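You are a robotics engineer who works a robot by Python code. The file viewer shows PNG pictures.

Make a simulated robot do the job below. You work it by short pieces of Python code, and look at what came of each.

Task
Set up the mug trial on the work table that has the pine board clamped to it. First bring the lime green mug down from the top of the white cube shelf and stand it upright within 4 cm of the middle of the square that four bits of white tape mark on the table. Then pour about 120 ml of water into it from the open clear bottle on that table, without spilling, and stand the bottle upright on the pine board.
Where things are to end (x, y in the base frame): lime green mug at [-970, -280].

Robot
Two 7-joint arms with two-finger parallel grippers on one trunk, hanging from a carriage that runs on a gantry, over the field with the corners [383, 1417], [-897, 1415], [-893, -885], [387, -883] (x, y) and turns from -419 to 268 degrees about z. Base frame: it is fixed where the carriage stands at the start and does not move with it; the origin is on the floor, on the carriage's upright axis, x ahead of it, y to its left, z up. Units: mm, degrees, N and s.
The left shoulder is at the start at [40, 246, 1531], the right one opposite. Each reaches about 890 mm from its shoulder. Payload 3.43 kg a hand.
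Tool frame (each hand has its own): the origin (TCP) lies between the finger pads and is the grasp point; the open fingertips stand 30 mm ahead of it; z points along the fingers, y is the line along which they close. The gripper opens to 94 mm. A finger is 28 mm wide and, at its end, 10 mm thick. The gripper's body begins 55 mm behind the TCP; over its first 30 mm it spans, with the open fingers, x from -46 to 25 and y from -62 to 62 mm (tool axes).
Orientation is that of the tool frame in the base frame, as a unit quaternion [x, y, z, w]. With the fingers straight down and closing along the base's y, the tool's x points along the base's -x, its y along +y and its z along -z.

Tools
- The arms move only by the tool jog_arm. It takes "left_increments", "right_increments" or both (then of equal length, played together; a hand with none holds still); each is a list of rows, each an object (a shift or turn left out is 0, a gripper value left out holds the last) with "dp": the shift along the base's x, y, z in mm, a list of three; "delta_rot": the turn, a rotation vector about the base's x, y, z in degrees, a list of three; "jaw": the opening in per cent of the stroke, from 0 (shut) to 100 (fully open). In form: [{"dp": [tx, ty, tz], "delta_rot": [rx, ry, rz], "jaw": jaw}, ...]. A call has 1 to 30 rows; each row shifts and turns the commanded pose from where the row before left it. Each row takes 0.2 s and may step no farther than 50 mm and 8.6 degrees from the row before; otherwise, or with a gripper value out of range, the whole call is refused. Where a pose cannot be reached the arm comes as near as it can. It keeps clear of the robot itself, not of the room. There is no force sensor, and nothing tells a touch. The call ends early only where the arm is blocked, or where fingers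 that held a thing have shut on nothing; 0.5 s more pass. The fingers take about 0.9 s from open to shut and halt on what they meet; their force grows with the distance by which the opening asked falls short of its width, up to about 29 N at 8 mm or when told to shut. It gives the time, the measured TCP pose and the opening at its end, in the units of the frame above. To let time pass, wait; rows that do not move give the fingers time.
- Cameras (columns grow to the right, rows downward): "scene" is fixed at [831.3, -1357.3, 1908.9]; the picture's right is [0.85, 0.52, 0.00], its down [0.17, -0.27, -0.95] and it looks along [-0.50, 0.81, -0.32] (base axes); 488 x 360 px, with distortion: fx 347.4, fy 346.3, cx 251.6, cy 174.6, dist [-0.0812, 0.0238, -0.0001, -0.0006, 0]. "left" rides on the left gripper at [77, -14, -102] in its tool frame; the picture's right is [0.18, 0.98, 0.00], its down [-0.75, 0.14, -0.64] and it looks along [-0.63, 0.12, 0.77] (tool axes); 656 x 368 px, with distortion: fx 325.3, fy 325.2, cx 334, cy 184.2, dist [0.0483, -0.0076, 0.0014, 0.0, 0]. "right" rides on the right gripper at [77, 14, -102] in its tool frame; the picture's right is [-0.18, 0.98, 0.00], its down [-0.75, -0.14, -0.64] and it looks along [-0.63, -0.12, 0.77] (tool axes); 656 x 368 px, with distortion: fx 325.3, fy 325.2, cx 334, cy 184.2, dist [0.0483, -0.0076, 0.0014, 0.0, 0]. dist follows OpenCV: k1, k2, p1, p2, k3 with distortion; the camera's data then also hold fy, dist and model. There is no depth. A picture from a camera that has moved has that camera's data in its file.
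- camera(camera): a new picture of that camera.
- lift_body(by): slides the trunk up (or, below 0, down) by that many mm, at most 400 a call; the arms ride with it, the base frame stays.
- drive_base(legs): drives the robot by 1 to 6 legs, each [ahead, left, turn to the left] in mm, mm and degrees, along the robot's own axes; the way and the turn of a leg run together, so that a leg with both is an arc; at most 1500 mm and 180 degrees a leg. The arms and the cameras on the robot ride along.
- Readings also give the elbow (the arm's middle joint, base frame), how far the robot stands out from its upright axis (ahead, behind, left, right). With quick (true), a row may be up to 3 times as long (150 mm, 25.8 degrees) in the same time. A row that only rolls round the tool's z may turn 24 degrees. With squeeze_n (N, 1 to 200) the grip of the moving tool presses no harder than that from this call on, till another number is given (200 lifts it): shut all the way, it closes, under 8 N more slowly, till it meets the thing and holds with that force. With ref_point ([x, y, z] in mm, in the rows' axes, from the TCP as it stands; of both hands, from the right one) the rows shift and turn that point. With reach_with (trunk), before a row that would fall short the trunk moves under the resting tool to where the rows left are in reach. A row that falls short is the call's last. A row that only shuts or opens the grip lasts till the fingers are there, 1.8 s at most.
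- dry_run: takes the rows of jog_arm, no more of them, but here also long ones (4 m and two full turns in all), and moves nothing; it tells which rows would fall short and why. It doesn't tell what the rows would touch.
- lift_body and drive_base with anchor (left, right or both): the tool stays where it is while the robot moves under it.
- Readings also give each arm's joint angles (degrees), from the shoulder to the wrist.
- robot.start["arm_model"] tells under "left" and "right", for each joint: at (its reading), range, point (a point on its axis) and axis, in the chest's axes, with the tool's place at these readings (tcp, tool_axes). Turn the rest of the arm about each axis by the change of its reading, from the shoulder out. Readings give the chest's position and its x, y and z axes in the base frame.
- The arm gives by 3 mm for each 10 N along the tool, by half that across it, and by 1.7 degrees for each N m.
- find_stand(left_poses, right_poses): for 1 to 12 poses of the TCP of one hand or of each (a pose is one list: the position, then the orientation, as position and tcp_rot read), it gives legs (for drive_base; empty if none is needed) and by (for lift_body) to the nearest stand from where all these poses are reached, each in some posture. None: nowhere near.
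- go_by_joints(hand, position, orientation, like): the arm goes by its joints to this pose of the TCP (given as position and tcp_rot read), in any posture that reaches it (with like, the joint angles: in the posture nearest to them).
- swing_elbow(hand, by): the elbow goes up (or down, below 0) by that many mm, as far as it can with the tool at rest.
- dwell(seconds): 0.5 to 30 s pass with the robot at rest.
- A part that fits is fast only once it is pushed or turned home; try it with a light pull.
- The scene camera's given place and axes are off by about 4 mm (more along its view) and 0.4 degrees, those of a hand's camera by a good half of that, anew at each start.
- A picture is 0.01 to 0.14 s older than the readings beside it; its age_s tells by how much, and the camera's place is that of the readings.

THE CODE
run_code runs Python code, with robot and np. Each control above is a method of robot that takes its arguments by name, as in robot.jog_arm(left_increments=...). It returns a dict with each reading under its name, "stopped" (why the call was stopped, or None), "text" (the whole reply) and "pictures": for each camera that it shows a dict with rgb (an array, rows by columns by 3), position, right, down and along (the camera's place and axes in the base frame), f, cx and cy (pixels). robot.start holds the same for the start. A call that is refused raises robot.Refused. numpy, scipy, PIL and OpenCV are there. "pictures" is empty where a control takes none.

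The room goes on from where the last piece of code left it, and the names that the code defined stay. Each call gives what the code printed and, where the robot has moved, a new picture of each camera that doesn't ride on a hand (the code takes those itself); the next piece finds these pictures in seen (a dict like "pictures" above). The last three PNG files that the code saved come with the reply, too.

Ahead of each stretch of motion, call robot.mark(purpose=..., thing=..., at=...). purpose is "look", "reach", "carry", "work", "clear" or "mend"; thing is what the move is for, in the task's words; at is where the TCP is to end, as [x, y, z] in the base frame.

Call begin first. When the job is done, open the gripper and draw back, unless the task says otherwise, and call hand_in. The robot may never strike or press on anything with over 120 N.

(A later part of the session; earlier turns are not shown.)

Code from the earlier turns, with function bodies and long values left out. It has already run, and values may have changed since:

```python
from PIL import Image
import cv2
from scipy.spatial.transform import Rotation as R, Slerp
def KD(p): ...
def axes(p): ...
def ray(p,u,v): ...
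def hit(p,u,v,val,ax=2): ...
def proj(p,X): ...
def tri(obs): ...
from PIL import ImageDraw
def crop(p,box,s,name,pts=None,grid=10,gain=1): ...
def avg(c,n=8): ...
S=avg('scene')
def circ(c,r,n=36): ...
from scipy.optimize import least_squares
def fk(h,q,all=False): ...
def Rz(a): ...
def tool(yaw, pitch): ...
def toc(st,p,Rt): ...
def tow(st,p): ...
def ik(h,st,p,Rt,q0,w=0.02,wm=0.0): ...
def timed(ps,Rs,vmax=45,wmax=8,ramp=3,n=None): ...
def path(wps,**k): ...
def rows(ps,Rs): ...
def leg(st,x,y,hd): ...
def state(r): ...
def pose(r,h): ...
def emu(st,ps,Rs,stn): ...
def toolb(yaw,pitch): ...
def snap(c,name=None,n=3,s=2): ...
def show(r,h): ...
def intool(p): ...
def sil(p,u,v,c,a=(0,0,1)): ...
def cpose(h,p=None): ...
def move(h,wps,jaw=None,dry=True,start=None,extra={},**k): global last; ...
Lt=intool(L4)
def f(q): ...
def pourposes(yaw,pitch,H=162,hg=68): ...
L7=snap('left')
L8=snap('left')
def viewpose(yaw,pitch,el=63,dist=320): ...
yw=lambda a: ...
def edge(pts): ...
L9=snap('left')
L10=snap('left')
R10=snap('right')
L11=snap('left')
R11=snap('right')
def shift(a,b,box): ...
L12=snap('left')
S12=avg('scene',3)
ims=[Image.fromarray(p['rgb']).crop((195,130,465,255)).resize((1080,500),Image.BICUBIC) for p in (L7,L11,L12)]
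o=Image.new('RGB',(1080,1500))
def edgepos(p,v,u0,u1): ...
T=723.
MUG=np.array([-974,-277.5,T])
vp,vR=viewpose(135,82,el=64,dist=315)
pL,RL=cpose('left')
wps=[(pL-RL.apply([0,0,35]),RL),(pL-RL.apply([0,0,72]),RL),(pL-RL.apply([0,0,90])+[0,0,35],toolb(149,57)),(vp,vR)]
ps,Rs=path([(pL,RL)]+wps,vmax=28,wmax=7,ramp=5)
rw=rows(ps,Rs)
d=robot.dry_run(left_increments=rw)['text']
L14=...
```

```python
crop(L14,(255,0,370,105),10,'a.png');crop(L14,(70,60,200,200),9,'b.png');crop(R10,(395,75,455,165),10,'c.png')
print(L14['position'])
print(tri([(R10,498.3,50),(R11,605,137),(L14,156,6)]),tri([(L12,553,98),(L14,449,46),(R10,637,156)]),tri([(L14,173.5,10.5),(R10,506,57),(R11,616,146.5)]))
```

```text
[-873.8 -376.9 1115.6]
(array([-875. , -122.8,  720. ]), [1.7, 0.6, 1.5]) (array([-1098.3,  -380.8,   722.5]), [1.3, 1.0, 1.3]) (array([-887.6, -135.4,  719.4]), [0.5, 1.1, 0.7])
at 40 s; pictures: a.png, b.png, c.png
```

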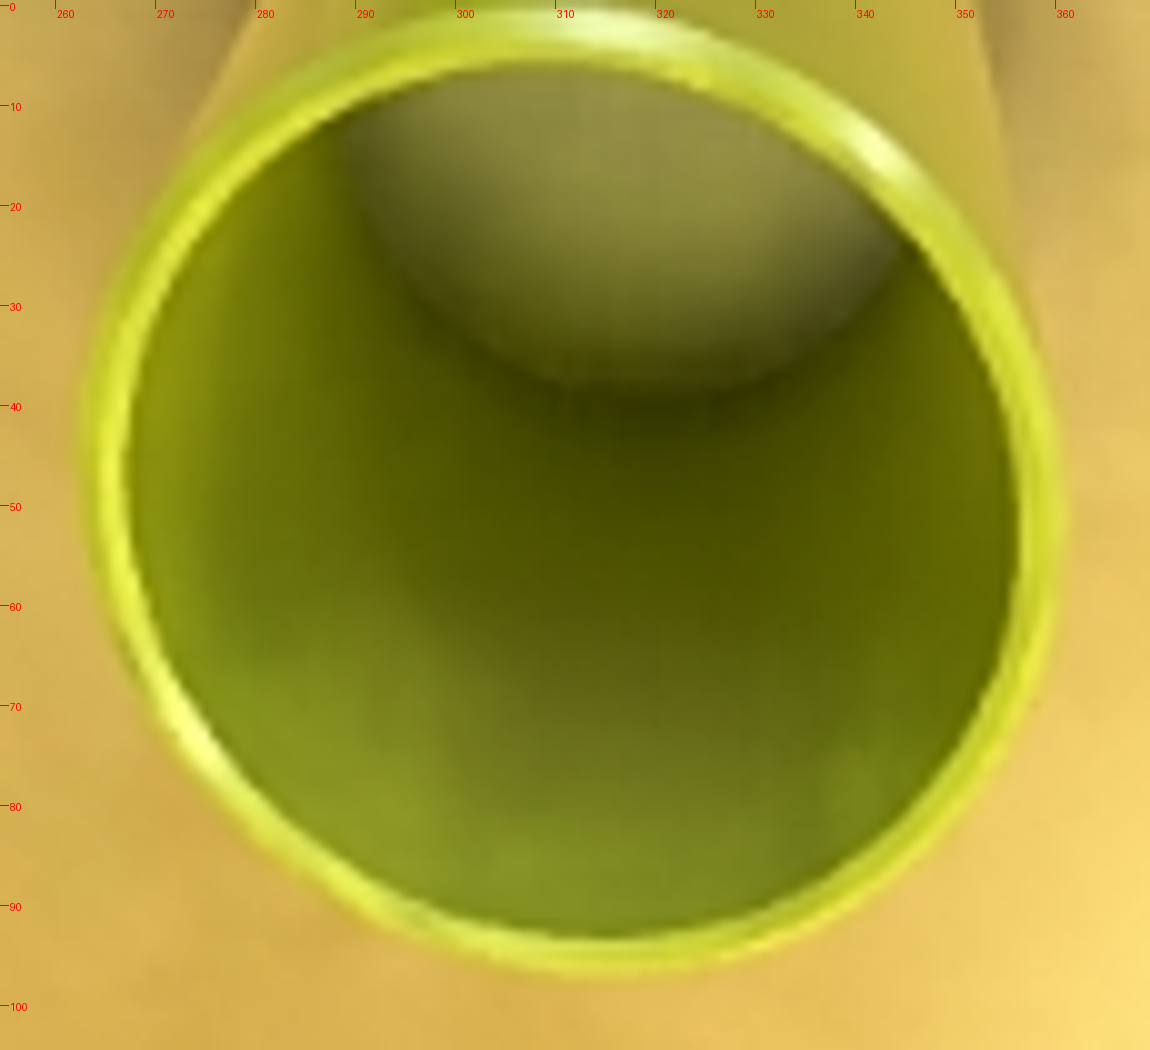

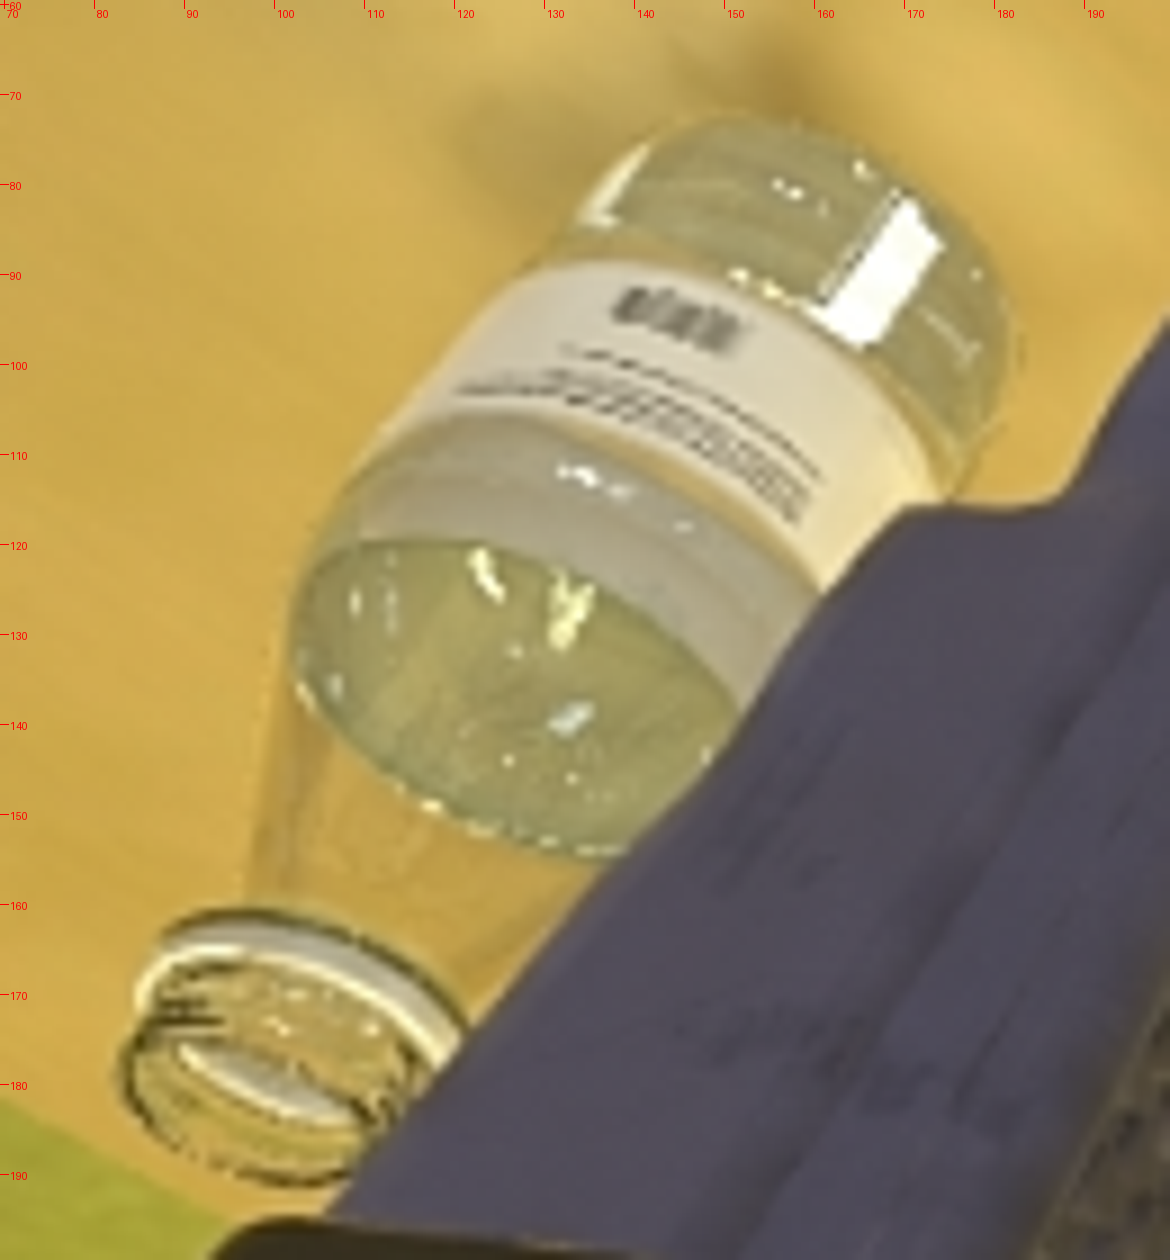

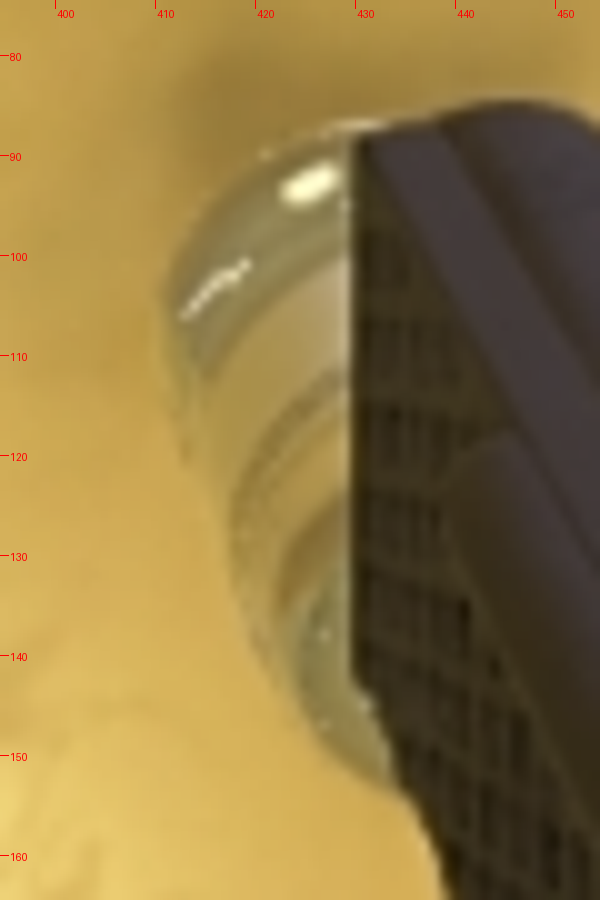

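```python
T=721.5
def fitc(p,uv,z):
    X=np.array([hit(p,u,v,z)[:2] for u,v in uv]);A=np.c_[2*X,np.ones(len(X))];s=np.linalg.lstsq(A,(X**2).sum(1),rcond=None)[0]
    r=np.sqrt(s[2]+s[0]**2+s[1]**2);return np.array([s[0],s[1],z,r,np.std(np.linalg.norm(X-s[:2],axis=1))])
def fitz(p,uv,xy,z0,r0):
    s=least_squares(lambda q:[np.linalg.norm(hit(p,u,v,q[0])[:2]-xy)-q[1] for u,v in uv],[z0,r0]);return np.r_[s.x,np.std(s.fun)]
inn=[(267.3,46),(270,31),(278,18.5),(290,9.7),(309,5.5),(330,11.5),(345,23),(353.5,37.5),(356.5,53),(353,71),(343,84),(330,91),(315,93.2),(298,90),(283,81),(271.5,65.5)]
out=[(262.2,44),(268,23),(281,8),(361,51),(357,72),(345,87.5),(316,97.5),(294,93.5),(278,82.5),(266.5,66)]
bot=[(288,14),(290.5,22),(296,30),(303,35.5),(311,38.3),(320,39),(330,37.3),(338,32.5),(344,26)]
mi=fitc(L14,inn,T+110);print(mi,fitc(L14,out,T+110),'bottom',fitz(L14,bot,mi[:2],728,33),fitc(L14,bot,T+6))
print('tapes',hit(L14,273.5,124.5,T),hit(L14,463,28.5,T),hit(R10,514.7,38,T))
bb=[(142,75.3),(152,72),(163,74.5),(172,80.5),(180,90),(183,99)]
lab0=[(128,90.5),(138,88.3),(150,91),(162,97.5),(171,106),(174.3,114)]
lab1=[(112,108.5),(122,105),(135,107.3),(148,113.5),(160,124)]
wl=[(102,130),(105,122.5),(117,119.3),(132,122),(144,129),(151.5,138),(135,154.3),(120,150.5),(107,141)]
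top=[(83.3,178),(86,173.5),(92,172.5),(110,181.5),(112,186),(108,190),(101,191),(92,188.5),(86,184)]
print('base',fitc(L14,bb,T+3),fitc(R10,[(410.5,105),(414,96),(421,89.5),(431,86.5)],T+3))
for z in (745,750,755): print('lab0',fitc(L14,lab0,z))
for z in (870,880,890): print('top',fitc(L14,top,z))
print('top tri',tri([(L14,97.5,181.5),(S,126+1.2,221.5)]))
```

```text
[-974.5 -276.3  831.5   39.9    0.3] [-974.6 -276.   831.5   44.4    0.2] bottom [723.2  35.4   0.9] [-972.6 -276.5  727.5   34.8    0.5]
tapes [-1067.8  -123.    721.5] [-1086.9  -401.2   721.5] [-863.7 -141.3  721.5]
base [-940.7  -33.6  724.5   28.     0.5] [-939.9  -29.5  724.5   27.3    0.1]
lab0 [-945.8  -12.8  745.    32.5    0.2]
lab0 [-944.8  -17.7  750.    32.     0.2]
lab0 [-943.8  -22.6  755.    31.6    0.2]
top [-947.6    1.4  870.    14.8    0.8]
top [-944.6  -14.   880.    14.2    0.8]
top [-941.6  -29.4  890.    13.6    0.8]
top tri (array([-939.7,  -38. ,  892.9]), [1.5, 1.5])
at 40 s; pictures: none, as the robot has not moved
```

```python
B=np.array([-941,-32,T]);MUG=np.array([-974.5,-276.3,T])
def mirror(p):
    q=dict(p);m=np.array([1,-1,1.])
    for k in('position','right','down','along'):q[k]=p[k]*m
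    return q
Lm=mirror(Lt)
print('far rail end',tri([(Lt,221,169),(Lm,426,199)]),'near rail end',tri([(Lt,219,121),(Lm,446,160)]),'tip',tri([(Lt,230,88.5),(Lm,438,125)]),tri([(Lt,231,142),(Lm,418,170)]))
YAW=205;Rb=toolb(YAW,23);fw=Rz(YAW).apply([1,0,0]);lf=Rz(YAW).apply([0,1,0])
gb=B+[0,0,70];preb=gb-fw*100+[0,0,22]
robot.mark(purpose='reach',thing='open clear bottle',at=gb.tolist())
pR,RR=cpose('right')
seq=[(pR,RR),(preb,Rb)]+pourposes(YAW,23,170,70)[1:]
print(robot.dry_run(right_increments=rows(np.array([s[0] for s in seq]),R.concatenate([s[1] for s in seq])))['text'])
move('right',[(preb,Rb)],wmax=7.5,ramp=3)
R15=snap('right',n=6);L15=snap('left',n=3)
```

```text
far rail end (array([-11.6, -44.5,   5.4]), [0.1, 0.1]) near rail end (array([ 10.7, -44.4,   5.1]), [0.5, 0.5]) tip (array([ 13.3, -45.8,  28.2]), [0.1, 0.1]) (array([-12.4, -45.7,  27.5]), [0.2, 0.2])
every row is in reach
{'stopped': None, 'time_s': 43.1, 'right_position': [-850.5, 10.3, 813.7], 'right_tcp_rot': [0.815, 0.179, -0.538, 0.12], 'right_finger_gap': 94.3, 'right_joint angles': [-18.2, 47.3, -41.7, 88.7, 22.2, 12.5, 37.6], 'right_elbow': [-484.6, 205.9, 1154.1], 'chest position': [-483.8, -275.1, 1390.9]}
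12 rows; cam pose [-851.4   10.8  814.7]
at 43 s; pictures: scene, right.png, left.png
```

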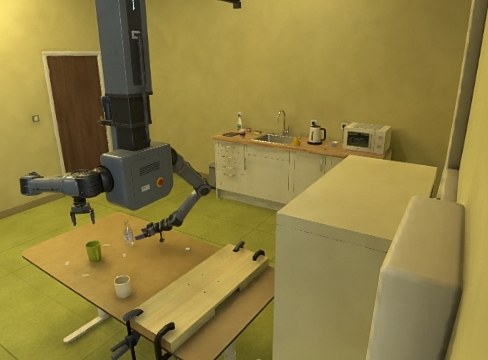

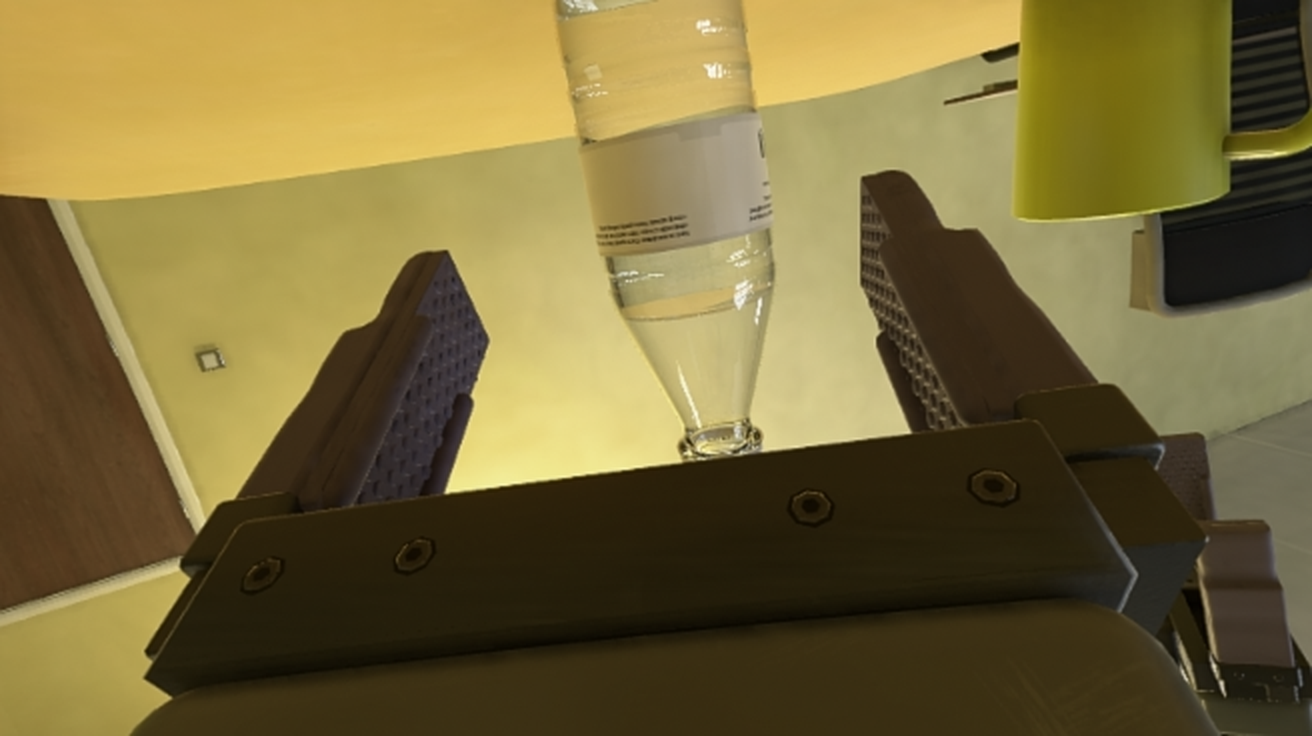

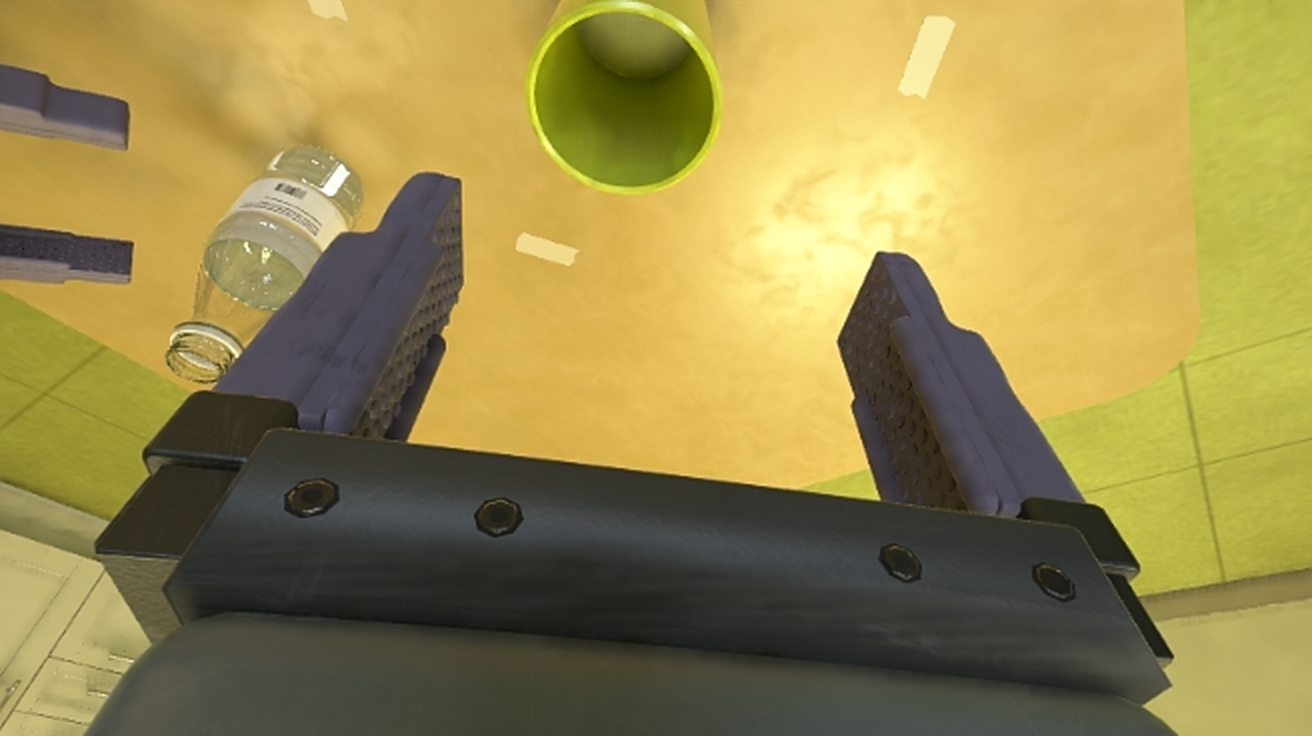

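```python
def rect(p,o,ex,ez,xr,zr,s,name,gain=1,lines=None):
    xs=np.arange(xr[0],xr[1],1/s);zs=np.arange(zr[1],zr[0],-1/s);X,Z=np.meshgrid(xs,zs)
    W=np.array(o)+X[...,None]*np.array(ex)+Z[...,None]*np.array(ez);c=(W-p['position'])@axes(p).T
    x=c[...,0]/c[...,2];y=c[...,1]/c[...,2];k1,k2,p1,p2,k3=p['dist'];r2=x*x+y*y;g=1+k1*r2+k2*r2*r2
    u=(x*g+2*p1*x*y+p2*(r2+2*x*x))*p['f']+p['cx'];v=(y*g+p1*(r2+2*y*y)+2*p2*x*y)*p['fy']+p['cy']
    im=cv2.remap(p['rgb'],u.astype(np.float32),v.astype(np.float32),cv2.INTER_CUBIC)
    im=Image.fromarray(np.clip(im*float(gain),0,255).astype(np.uint8));d=ImageDraw.Draw(im)
    for z in range(int(np.ceil(zr[0]/10)*10),int(zr[1]),10):
        Y=(zr[1]-z)*s;d.text((2,Y-5),str(z),fill='red')
        for x in range(int(np.ceil(xr[0]/10)*10),int(xr[1]),10):
            Xp=(x-xr[0])*s;d.ellipse([Xp-1,Y-1,Xp+1,Y+1],fill='blue' if x==0 else 'red')
    for x in range(int(np.ceil(xr[0]/10)*10),int(xr[1]),10): d.text(((x-xr[0])*s-6,2),str(x),fill='red')
    im.save(name)
print([sil(R15,u,v,B) for u,v in [(290,74),(379.5,57),(300,126),(386,113)]])
d=B-R15['position'];d[2]=0;d/=np.linalg.norm(d);ex=np.cross(d,[0,0,1])
rect(R15,B,ex,[0,0,1],(-50,50),(0,175),7,'a.png')
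crop(R15,(265,0,405,240),5,'b.png')
print(R15['position'],np.linalg.norm((B-R15['position'])[:2]))
```

```text
[(29.7, 49.6), (-28.3, 49.5), (30.1, 82.8), (-28.1, 84.2)]
[-733.    50.2  783.9] 223.65339255195752
at 43 s; pictures: a.png, b.png
```

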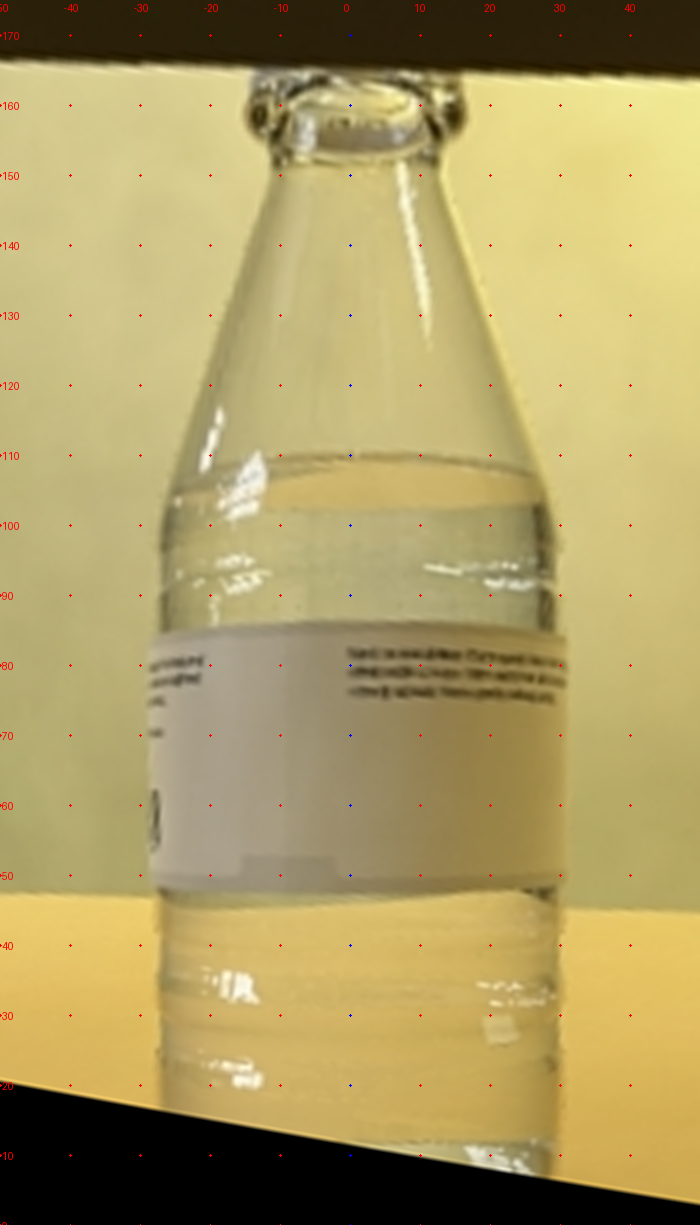

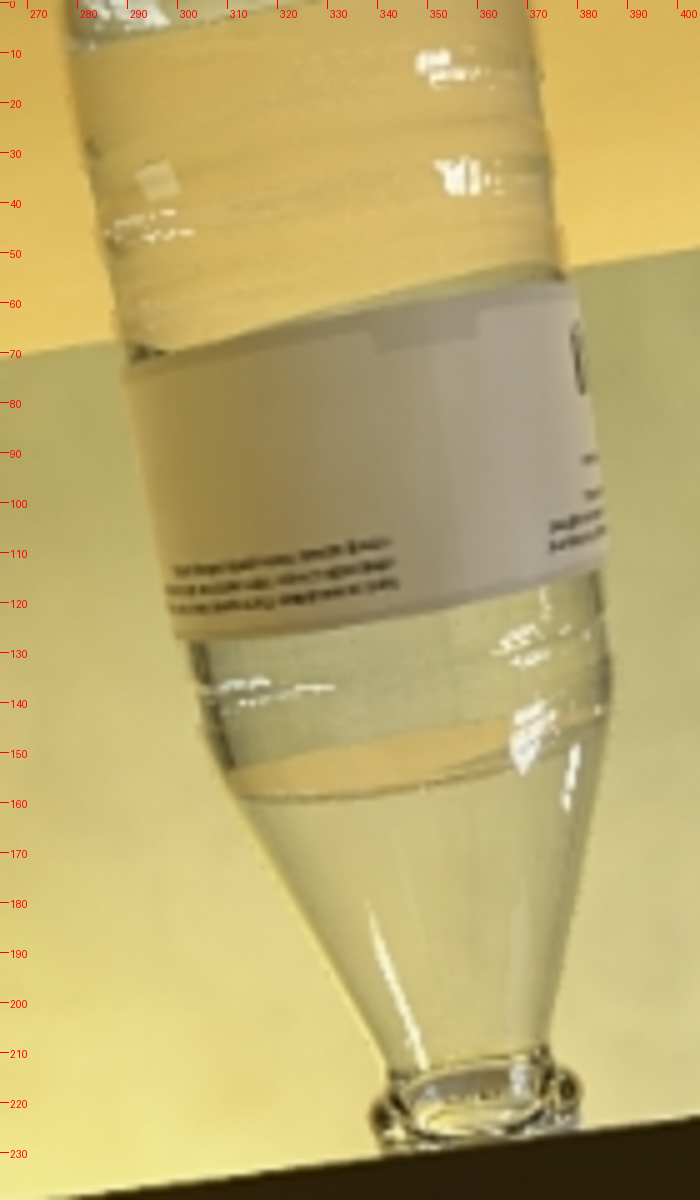

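```python
B=B+ex*0.8
gb=B+[0,0,68]+fw*3
def patch(p,o,ex,ez,xr,zr,s=2):
    rect(p,o,ex,ez,xr,zr,s,'/tmp/_t.jpg');return np.array(Image.open('/tmp/_t.jpg')).astype(float)
move('right',[(gb-fw*62+[0,0,10],Rb)],vmax=20,ramp=2)
L16=avg('left',2);sh=shift(L15,L16,(100,65,190,160));print(sh)
R16=avg('right',4)
if sh is not None and np.hypot(*sh)<2.5:
    move('right',[(gb,Rb)],vmax=18,ramp=2)
R17=snap('right',n=5);L17=snap('left')
```

```text
{'stopped': None, 'time_s': 44.3, 'right_position': [-886.5, -8.2, 798.9], 'right_tcp_rot': [0.814, 0.182, -0.539, 0.118], 'right_finger_gap': 94.3, 'right_joint angles': [-11.8, 42.4, -42.7, 82.9, 18.6, 11.9, 36.1], 'right_elbow': [-505.1, 182.9, 1128.3], 'chest position': [-483.6, -275.2, 1390.9]}
4 rows; cam pose [-887.4   -7.3  798.8]
[-0.11, 0.33]
{'stopped': None, 'time_s': 45.7, 'right_position': [-945.5, -31.7, 787.4], 'right_tcp_rot': [0.813, 0.181, -0.539, 0.121], 'right_finger_gap': 94.3, 'right_joint angles': [-2.9, 36.1, -43.4, 74.6, 13.5, 11.4, 35.3], 'right_elbow': [-544.1, 151.6, 1102.8], 'chest position': [-483.6, -275.1, 1390.9]}
5 rows; cam pose [-944.9  -31.8  787.1]
at 46 s; pictures: scene, right.png, left.png
```

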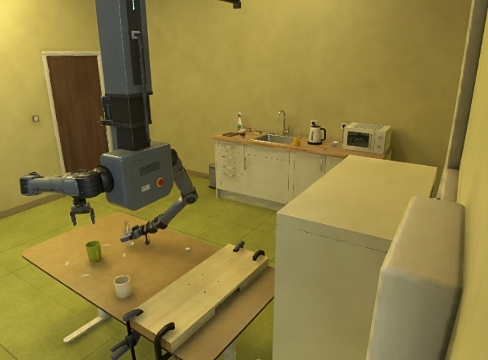

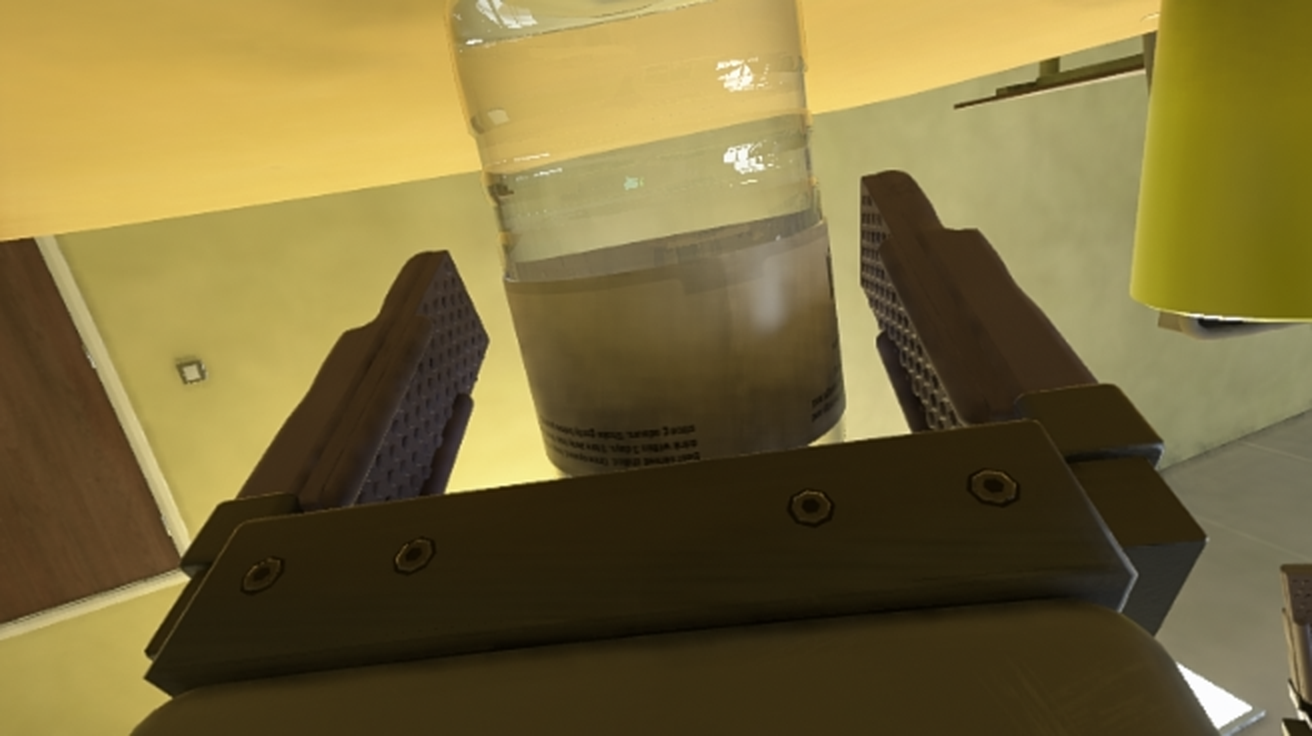

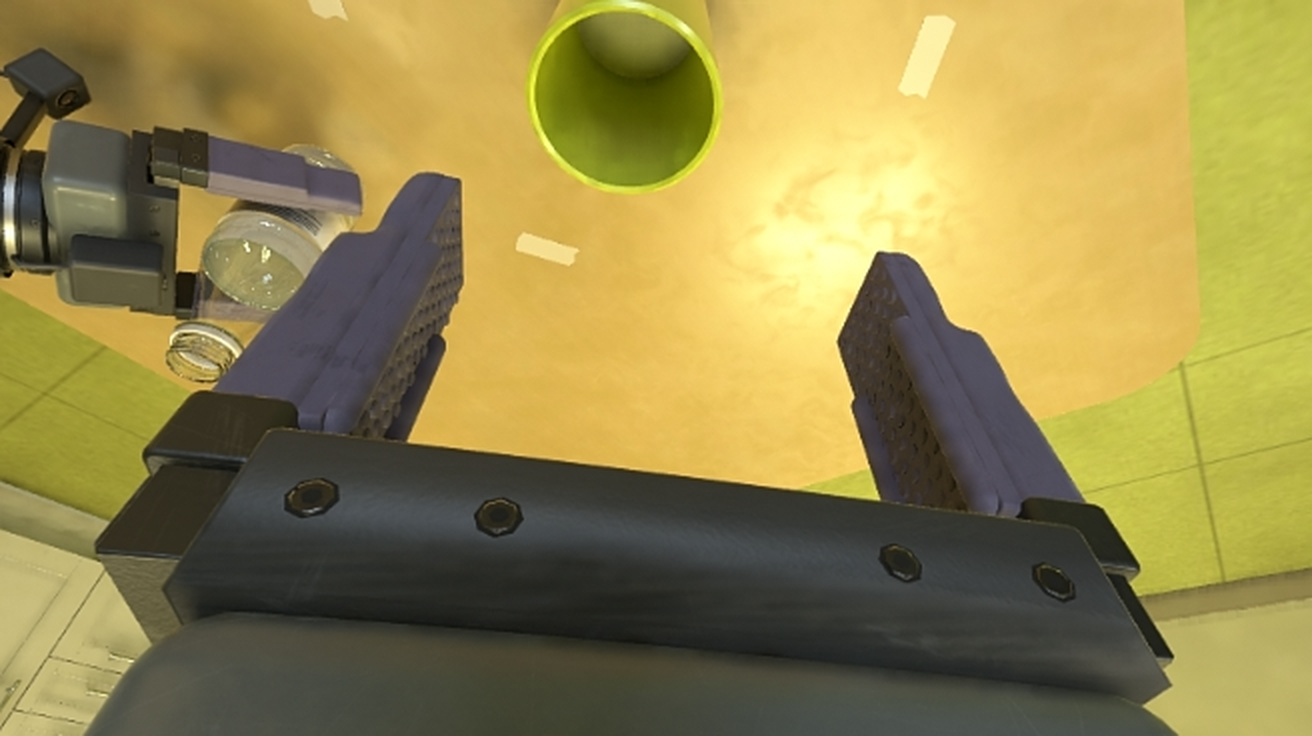

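```python
pR,RR=cpose('right',R17);R17['tcp']=(pR,RR);Rt_=intool(R17)
print([hit(Rt_,u,v,28) for u,v in [(222.5,125),(244,170),(430,88.5),(430,142)]])
c0=np.r_[pR[:2],T]
ss=[sil(R17,u,v,c0-fw*3) for u,v in [(251,139),(413,109),(274,226),(422.5,200)]];print(ss)
off=np.mean([s[0] for s in ss]);print(off)
if abs(off)<3:
    last=robot.jog_arm(right_increments=[{'jaw':0}],squeeze_n=15);show(last,'right')
    R18=snap('right',n=5);L18=snap('left')
```

```text
[array([ 13.5, -49. ,  28. ]), array([-12.5, -48.7,  28. ]), array([13.7, 42.7, 28. ]), array([-12.9,  42.8,  28. ])]
[(27.5, 46.8), (-31.3, 46.4), (27.0, 80.6), (-31.4, 80.0)]
-2.05
{'stopped': None, 'time_s': 47.5, 'right_position': [-945.4, -32.5, 788.5], 'right_tcp_rot': [0.813, 0.18, -0.54, 0.121], 'right_finger_gap': 61.6, 'right_joint angles': [-3.0, 36.1, -43.4, 75.0, 13.6, 11.2, 35.3], 'right_elbow': [-541.4, 153.9, 1102.1], 'chest position': [-483.7, -275.2, 1390.9]}
at 48 s; pictures: scene, right.png, left.png
```

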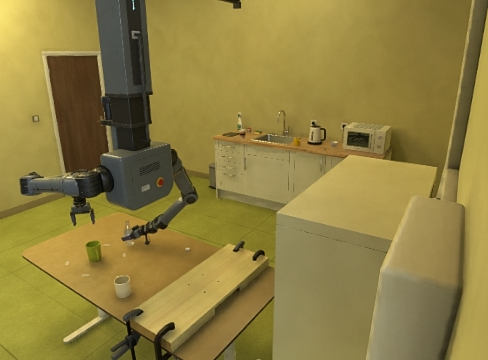

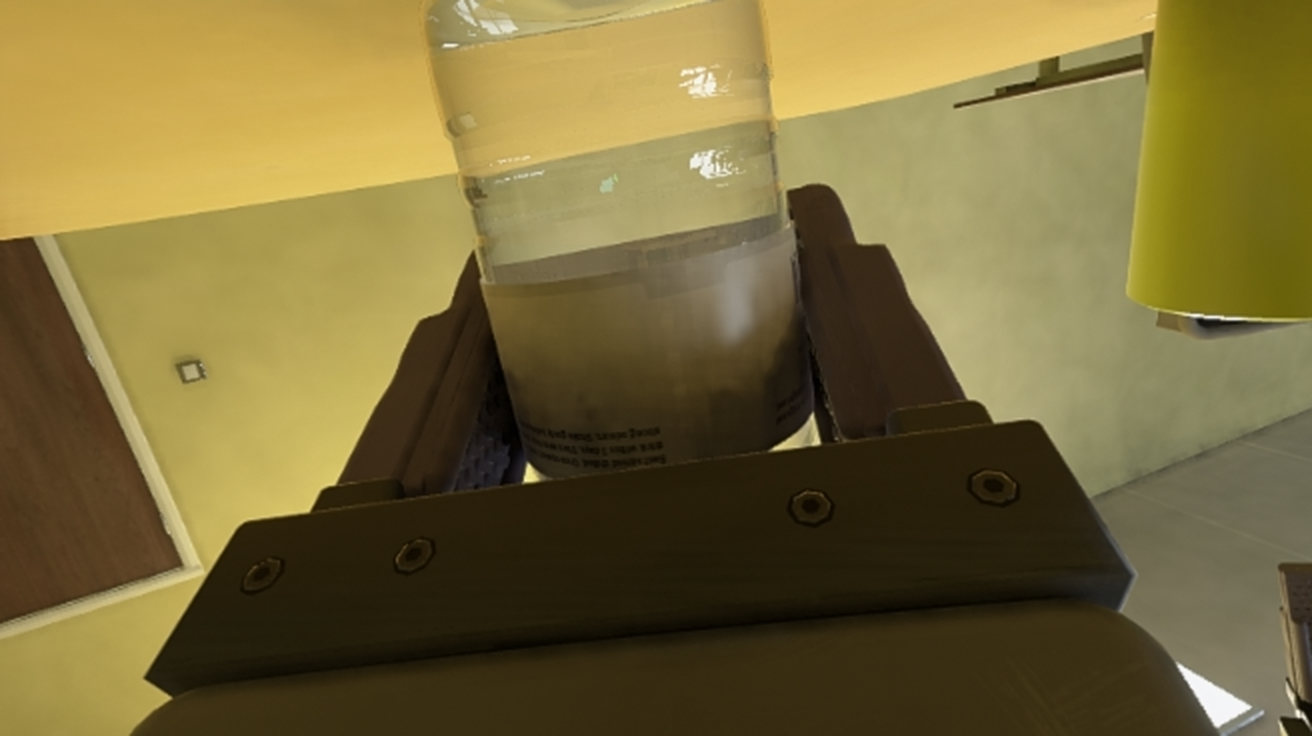

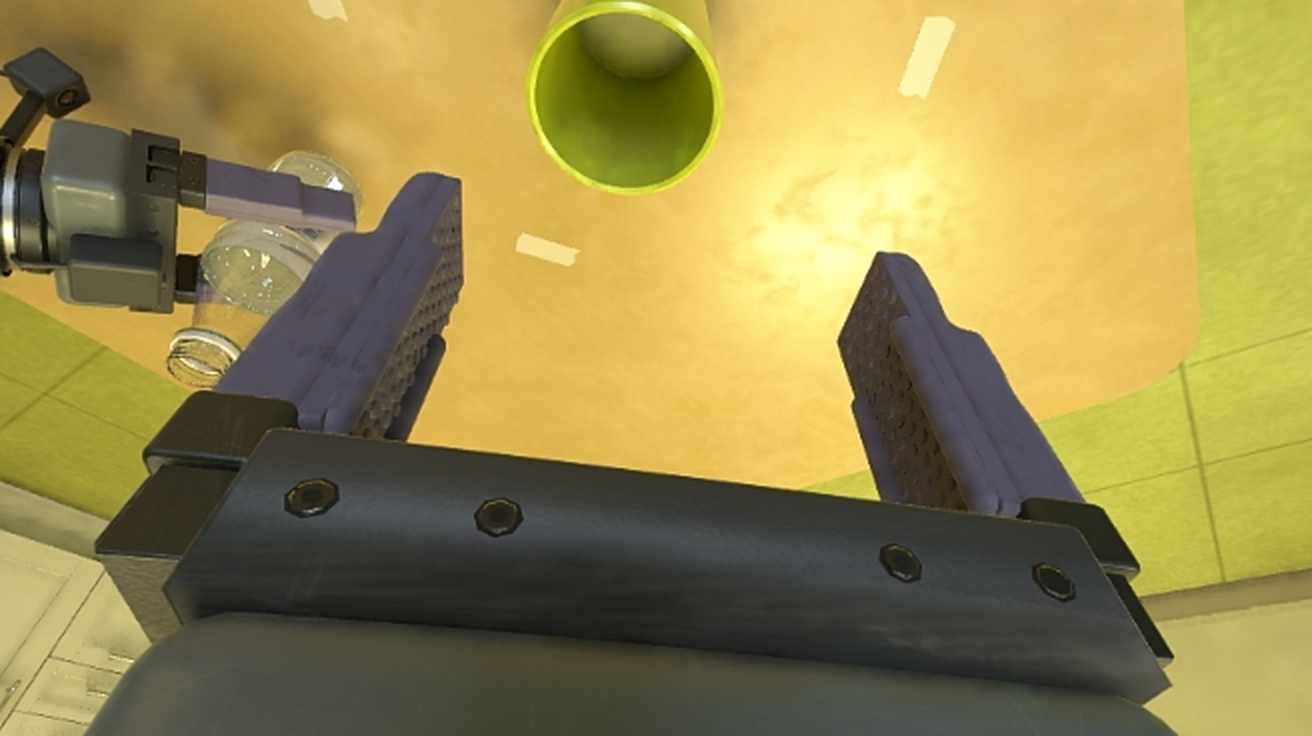

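```python
zz=np.arange(2.25,170,.5);rr=np.interp(zz,[2,7,99,104,152,170],[24,27.8,27.8,26.7,11.3,11])
def Vup(h): return float((np.pi*rr**2*.5)[zz<h].sum()/1000)
def Vt(a,head=0):
    a=np.radians(a);lev=170*np.cos(a)-11*np.sin(a)+head
    x0=(zz*np.cos(a)-lev)/np.sin(a);t=np.clip(x0/rr,-1,1)
    return float((rr**2*(np.arccos(t)-t*np.sqrt(1-t*t))*.5).sum()/1000)
V0=Vup(104);print(V0,Vup(170))
for a in range(60,96,2): print(a,[round(V0-Vt(a,h)) for h in (0,2,4,6)])
gp,gR=cpose('right',R18);gp=(gp+pose(last,'right')[0])/2;print(gp,gR.apply([0,0,1000]),gR.apply([0,1000,0]))
crop(L18,(70,60,200,200),8,'b.png',pts=proj(L18,circ(np.r_[gp[:2]-3*fw[:2],T+170],13.5)))
```

```text
245.5927431668344 310.04087328227985
60 [-54, -57, -59, -61]
62 [-51, -55, -58, -60]
64 [-48, -52, -56, -59]
66 [-43, -48, -53, -57]
68 [-38, -44, -49, -54]
70 [-31, -38, -44, -50]
72 [-22, -30, -38, -44]
74 [-11, -20, -29, -37]
76 [4, -7, -18, -27]
78 [24, 11, -2, -14]
80 [47, 33, 18, 5]
82 [72, 57, 42, 27]
84 [98, 83, 67, 52]
86 [124, 109, 93, 78]
88 [149, 134, 119, 104]
90 [173, 159, 145, 130]
92 [196, 183, 169, 155]
94 [216, 204, 192, 178]
[-945.2  -33.1  788.8] [-834.8 -391.3 -387.3] [ 423.5 -905.9    2.3]
at 48 s; pictures: b.png
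```

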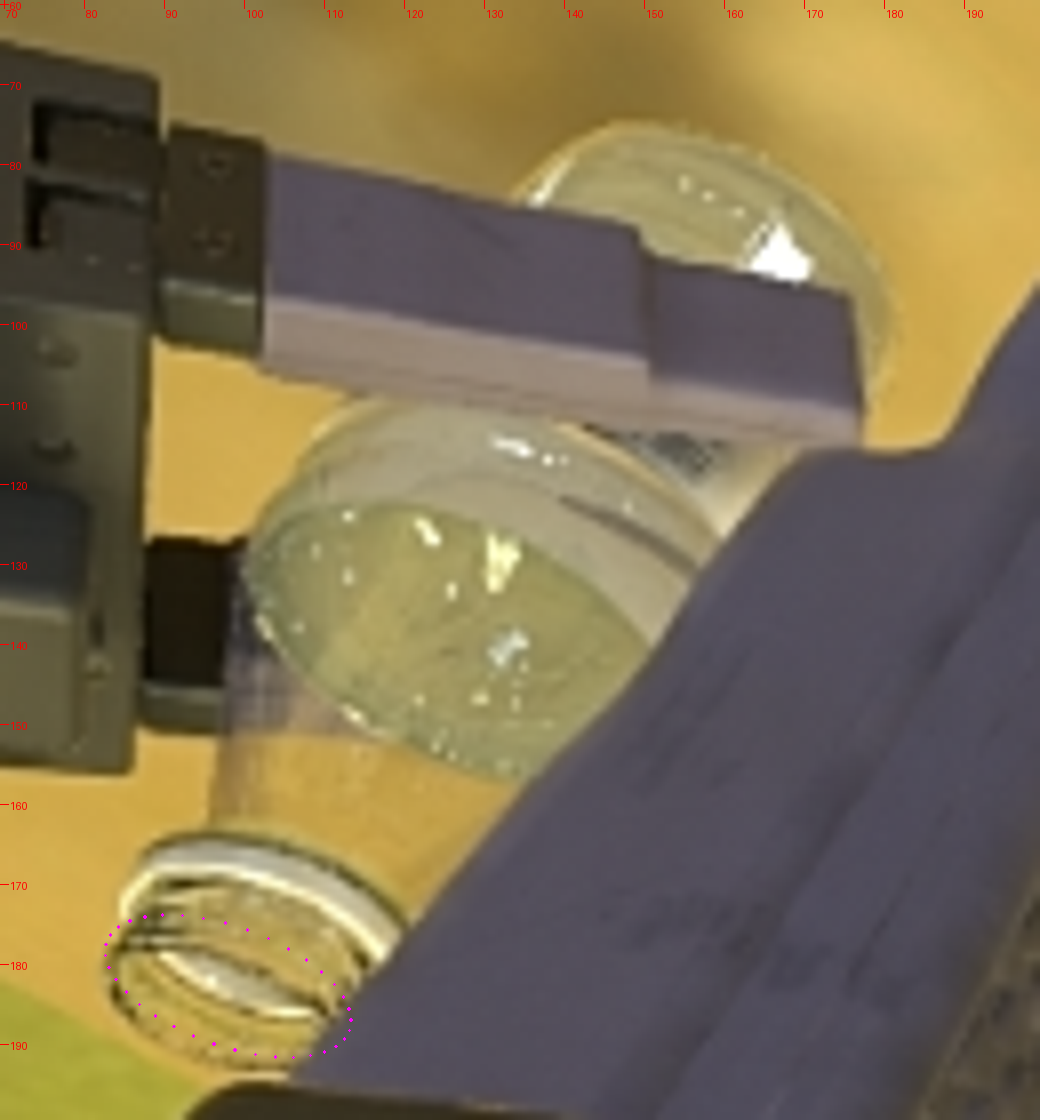

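```python
HB=T+170-gp[2]
lip0=np.array([0,0,HB])-fw*3+lf*12      # lower lip, from the TCP, bottle upright
RIM=MUG+[0,0,111];corr=np.zeros(3)
def pp(a,back=None,up=None):
    if back is None: back=np.interp(a,[30,48,62,76,88],[80,34,14,10,8])
    if up is None: up=np.interp(a,[30,48,62,76,88],[85,62,44,31,23])
    Q=R.from_rotvec(-fw*np.radians(a));return RIM+[0,0,up]-lf*back-Q.apply(lip0)+corr,Q*gR
def tilt(r=None):
    Rr=pose(r or last,'right')[1];return float(np.degrees(np.arccos((Rr*gR.inv()).apply([0,0,1])[2])))
for a in (30,48,62,76,88): print(a,pp(a)[0])
seq=[(gp,gR),(gp+[0,0,30],gR)]+[pp(a) for a in (30,48,62,76,92)]
print(robot.dry_run(right_increments=rows(np.array([s[0] for s in seq]),R.concatenate([s[1] for s in seq])))['text'])
robot.mark(purpose='carry',thing='open clear bottle',at=pp(62)[0].tolist())
move('right',[(gp+[-4,-6,28],gR),pp(30),pp(48),pp(62)],start=(gp,gR),vmax=18,wmax=4.5,ramp=4)
R19=snap('right',n=3);L19=snap('left')
pR,RR=cpose('right',R19);Q=RR*gR.inv();mouth=pR+Q.apply(circ(lip0-lf*12,13.5));print(tilt(),pR+Q.apply(lip0)-RIM)
crop(L19,(200,0,380,150),7,'a.png',pts=np.r_[proj(L19,mouth),proj(L19,circ(RIM,40))])
```

```text
30 [-1037.1  -149.1   834.6]
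48 [-1027.2  -170.3   834.7]
62 [-1023.8  -177.6   838.9]
76 [-1024.8  -175.6   850.3]
88 [-1024.1  -176.9   863.9]
every row is in reach
{'stopped': None, 'time_s': 52.0, 'right_position': [-1021.4, -176.5, 838.2], 'right_tcp_rot': [0.635, 0.433, -0.557, -0.315], 'right_finger_gap': 61.5, 'right_joint angles': [12.1, 12.6, -62.7, 60.0, 49.2, -2.4, -25.6], 'right_elbow': [-618.9, 15.9, 1065.2], 'chest position': [-483.0, -274.2, 1392.7]}
21 rows; cam pose [-1021.6  -175.6   837.7]
62.04908233839601 [-3.5 14.8 42.7]
at 52 s; pictures: scene, right.png, left.png, a.png
```

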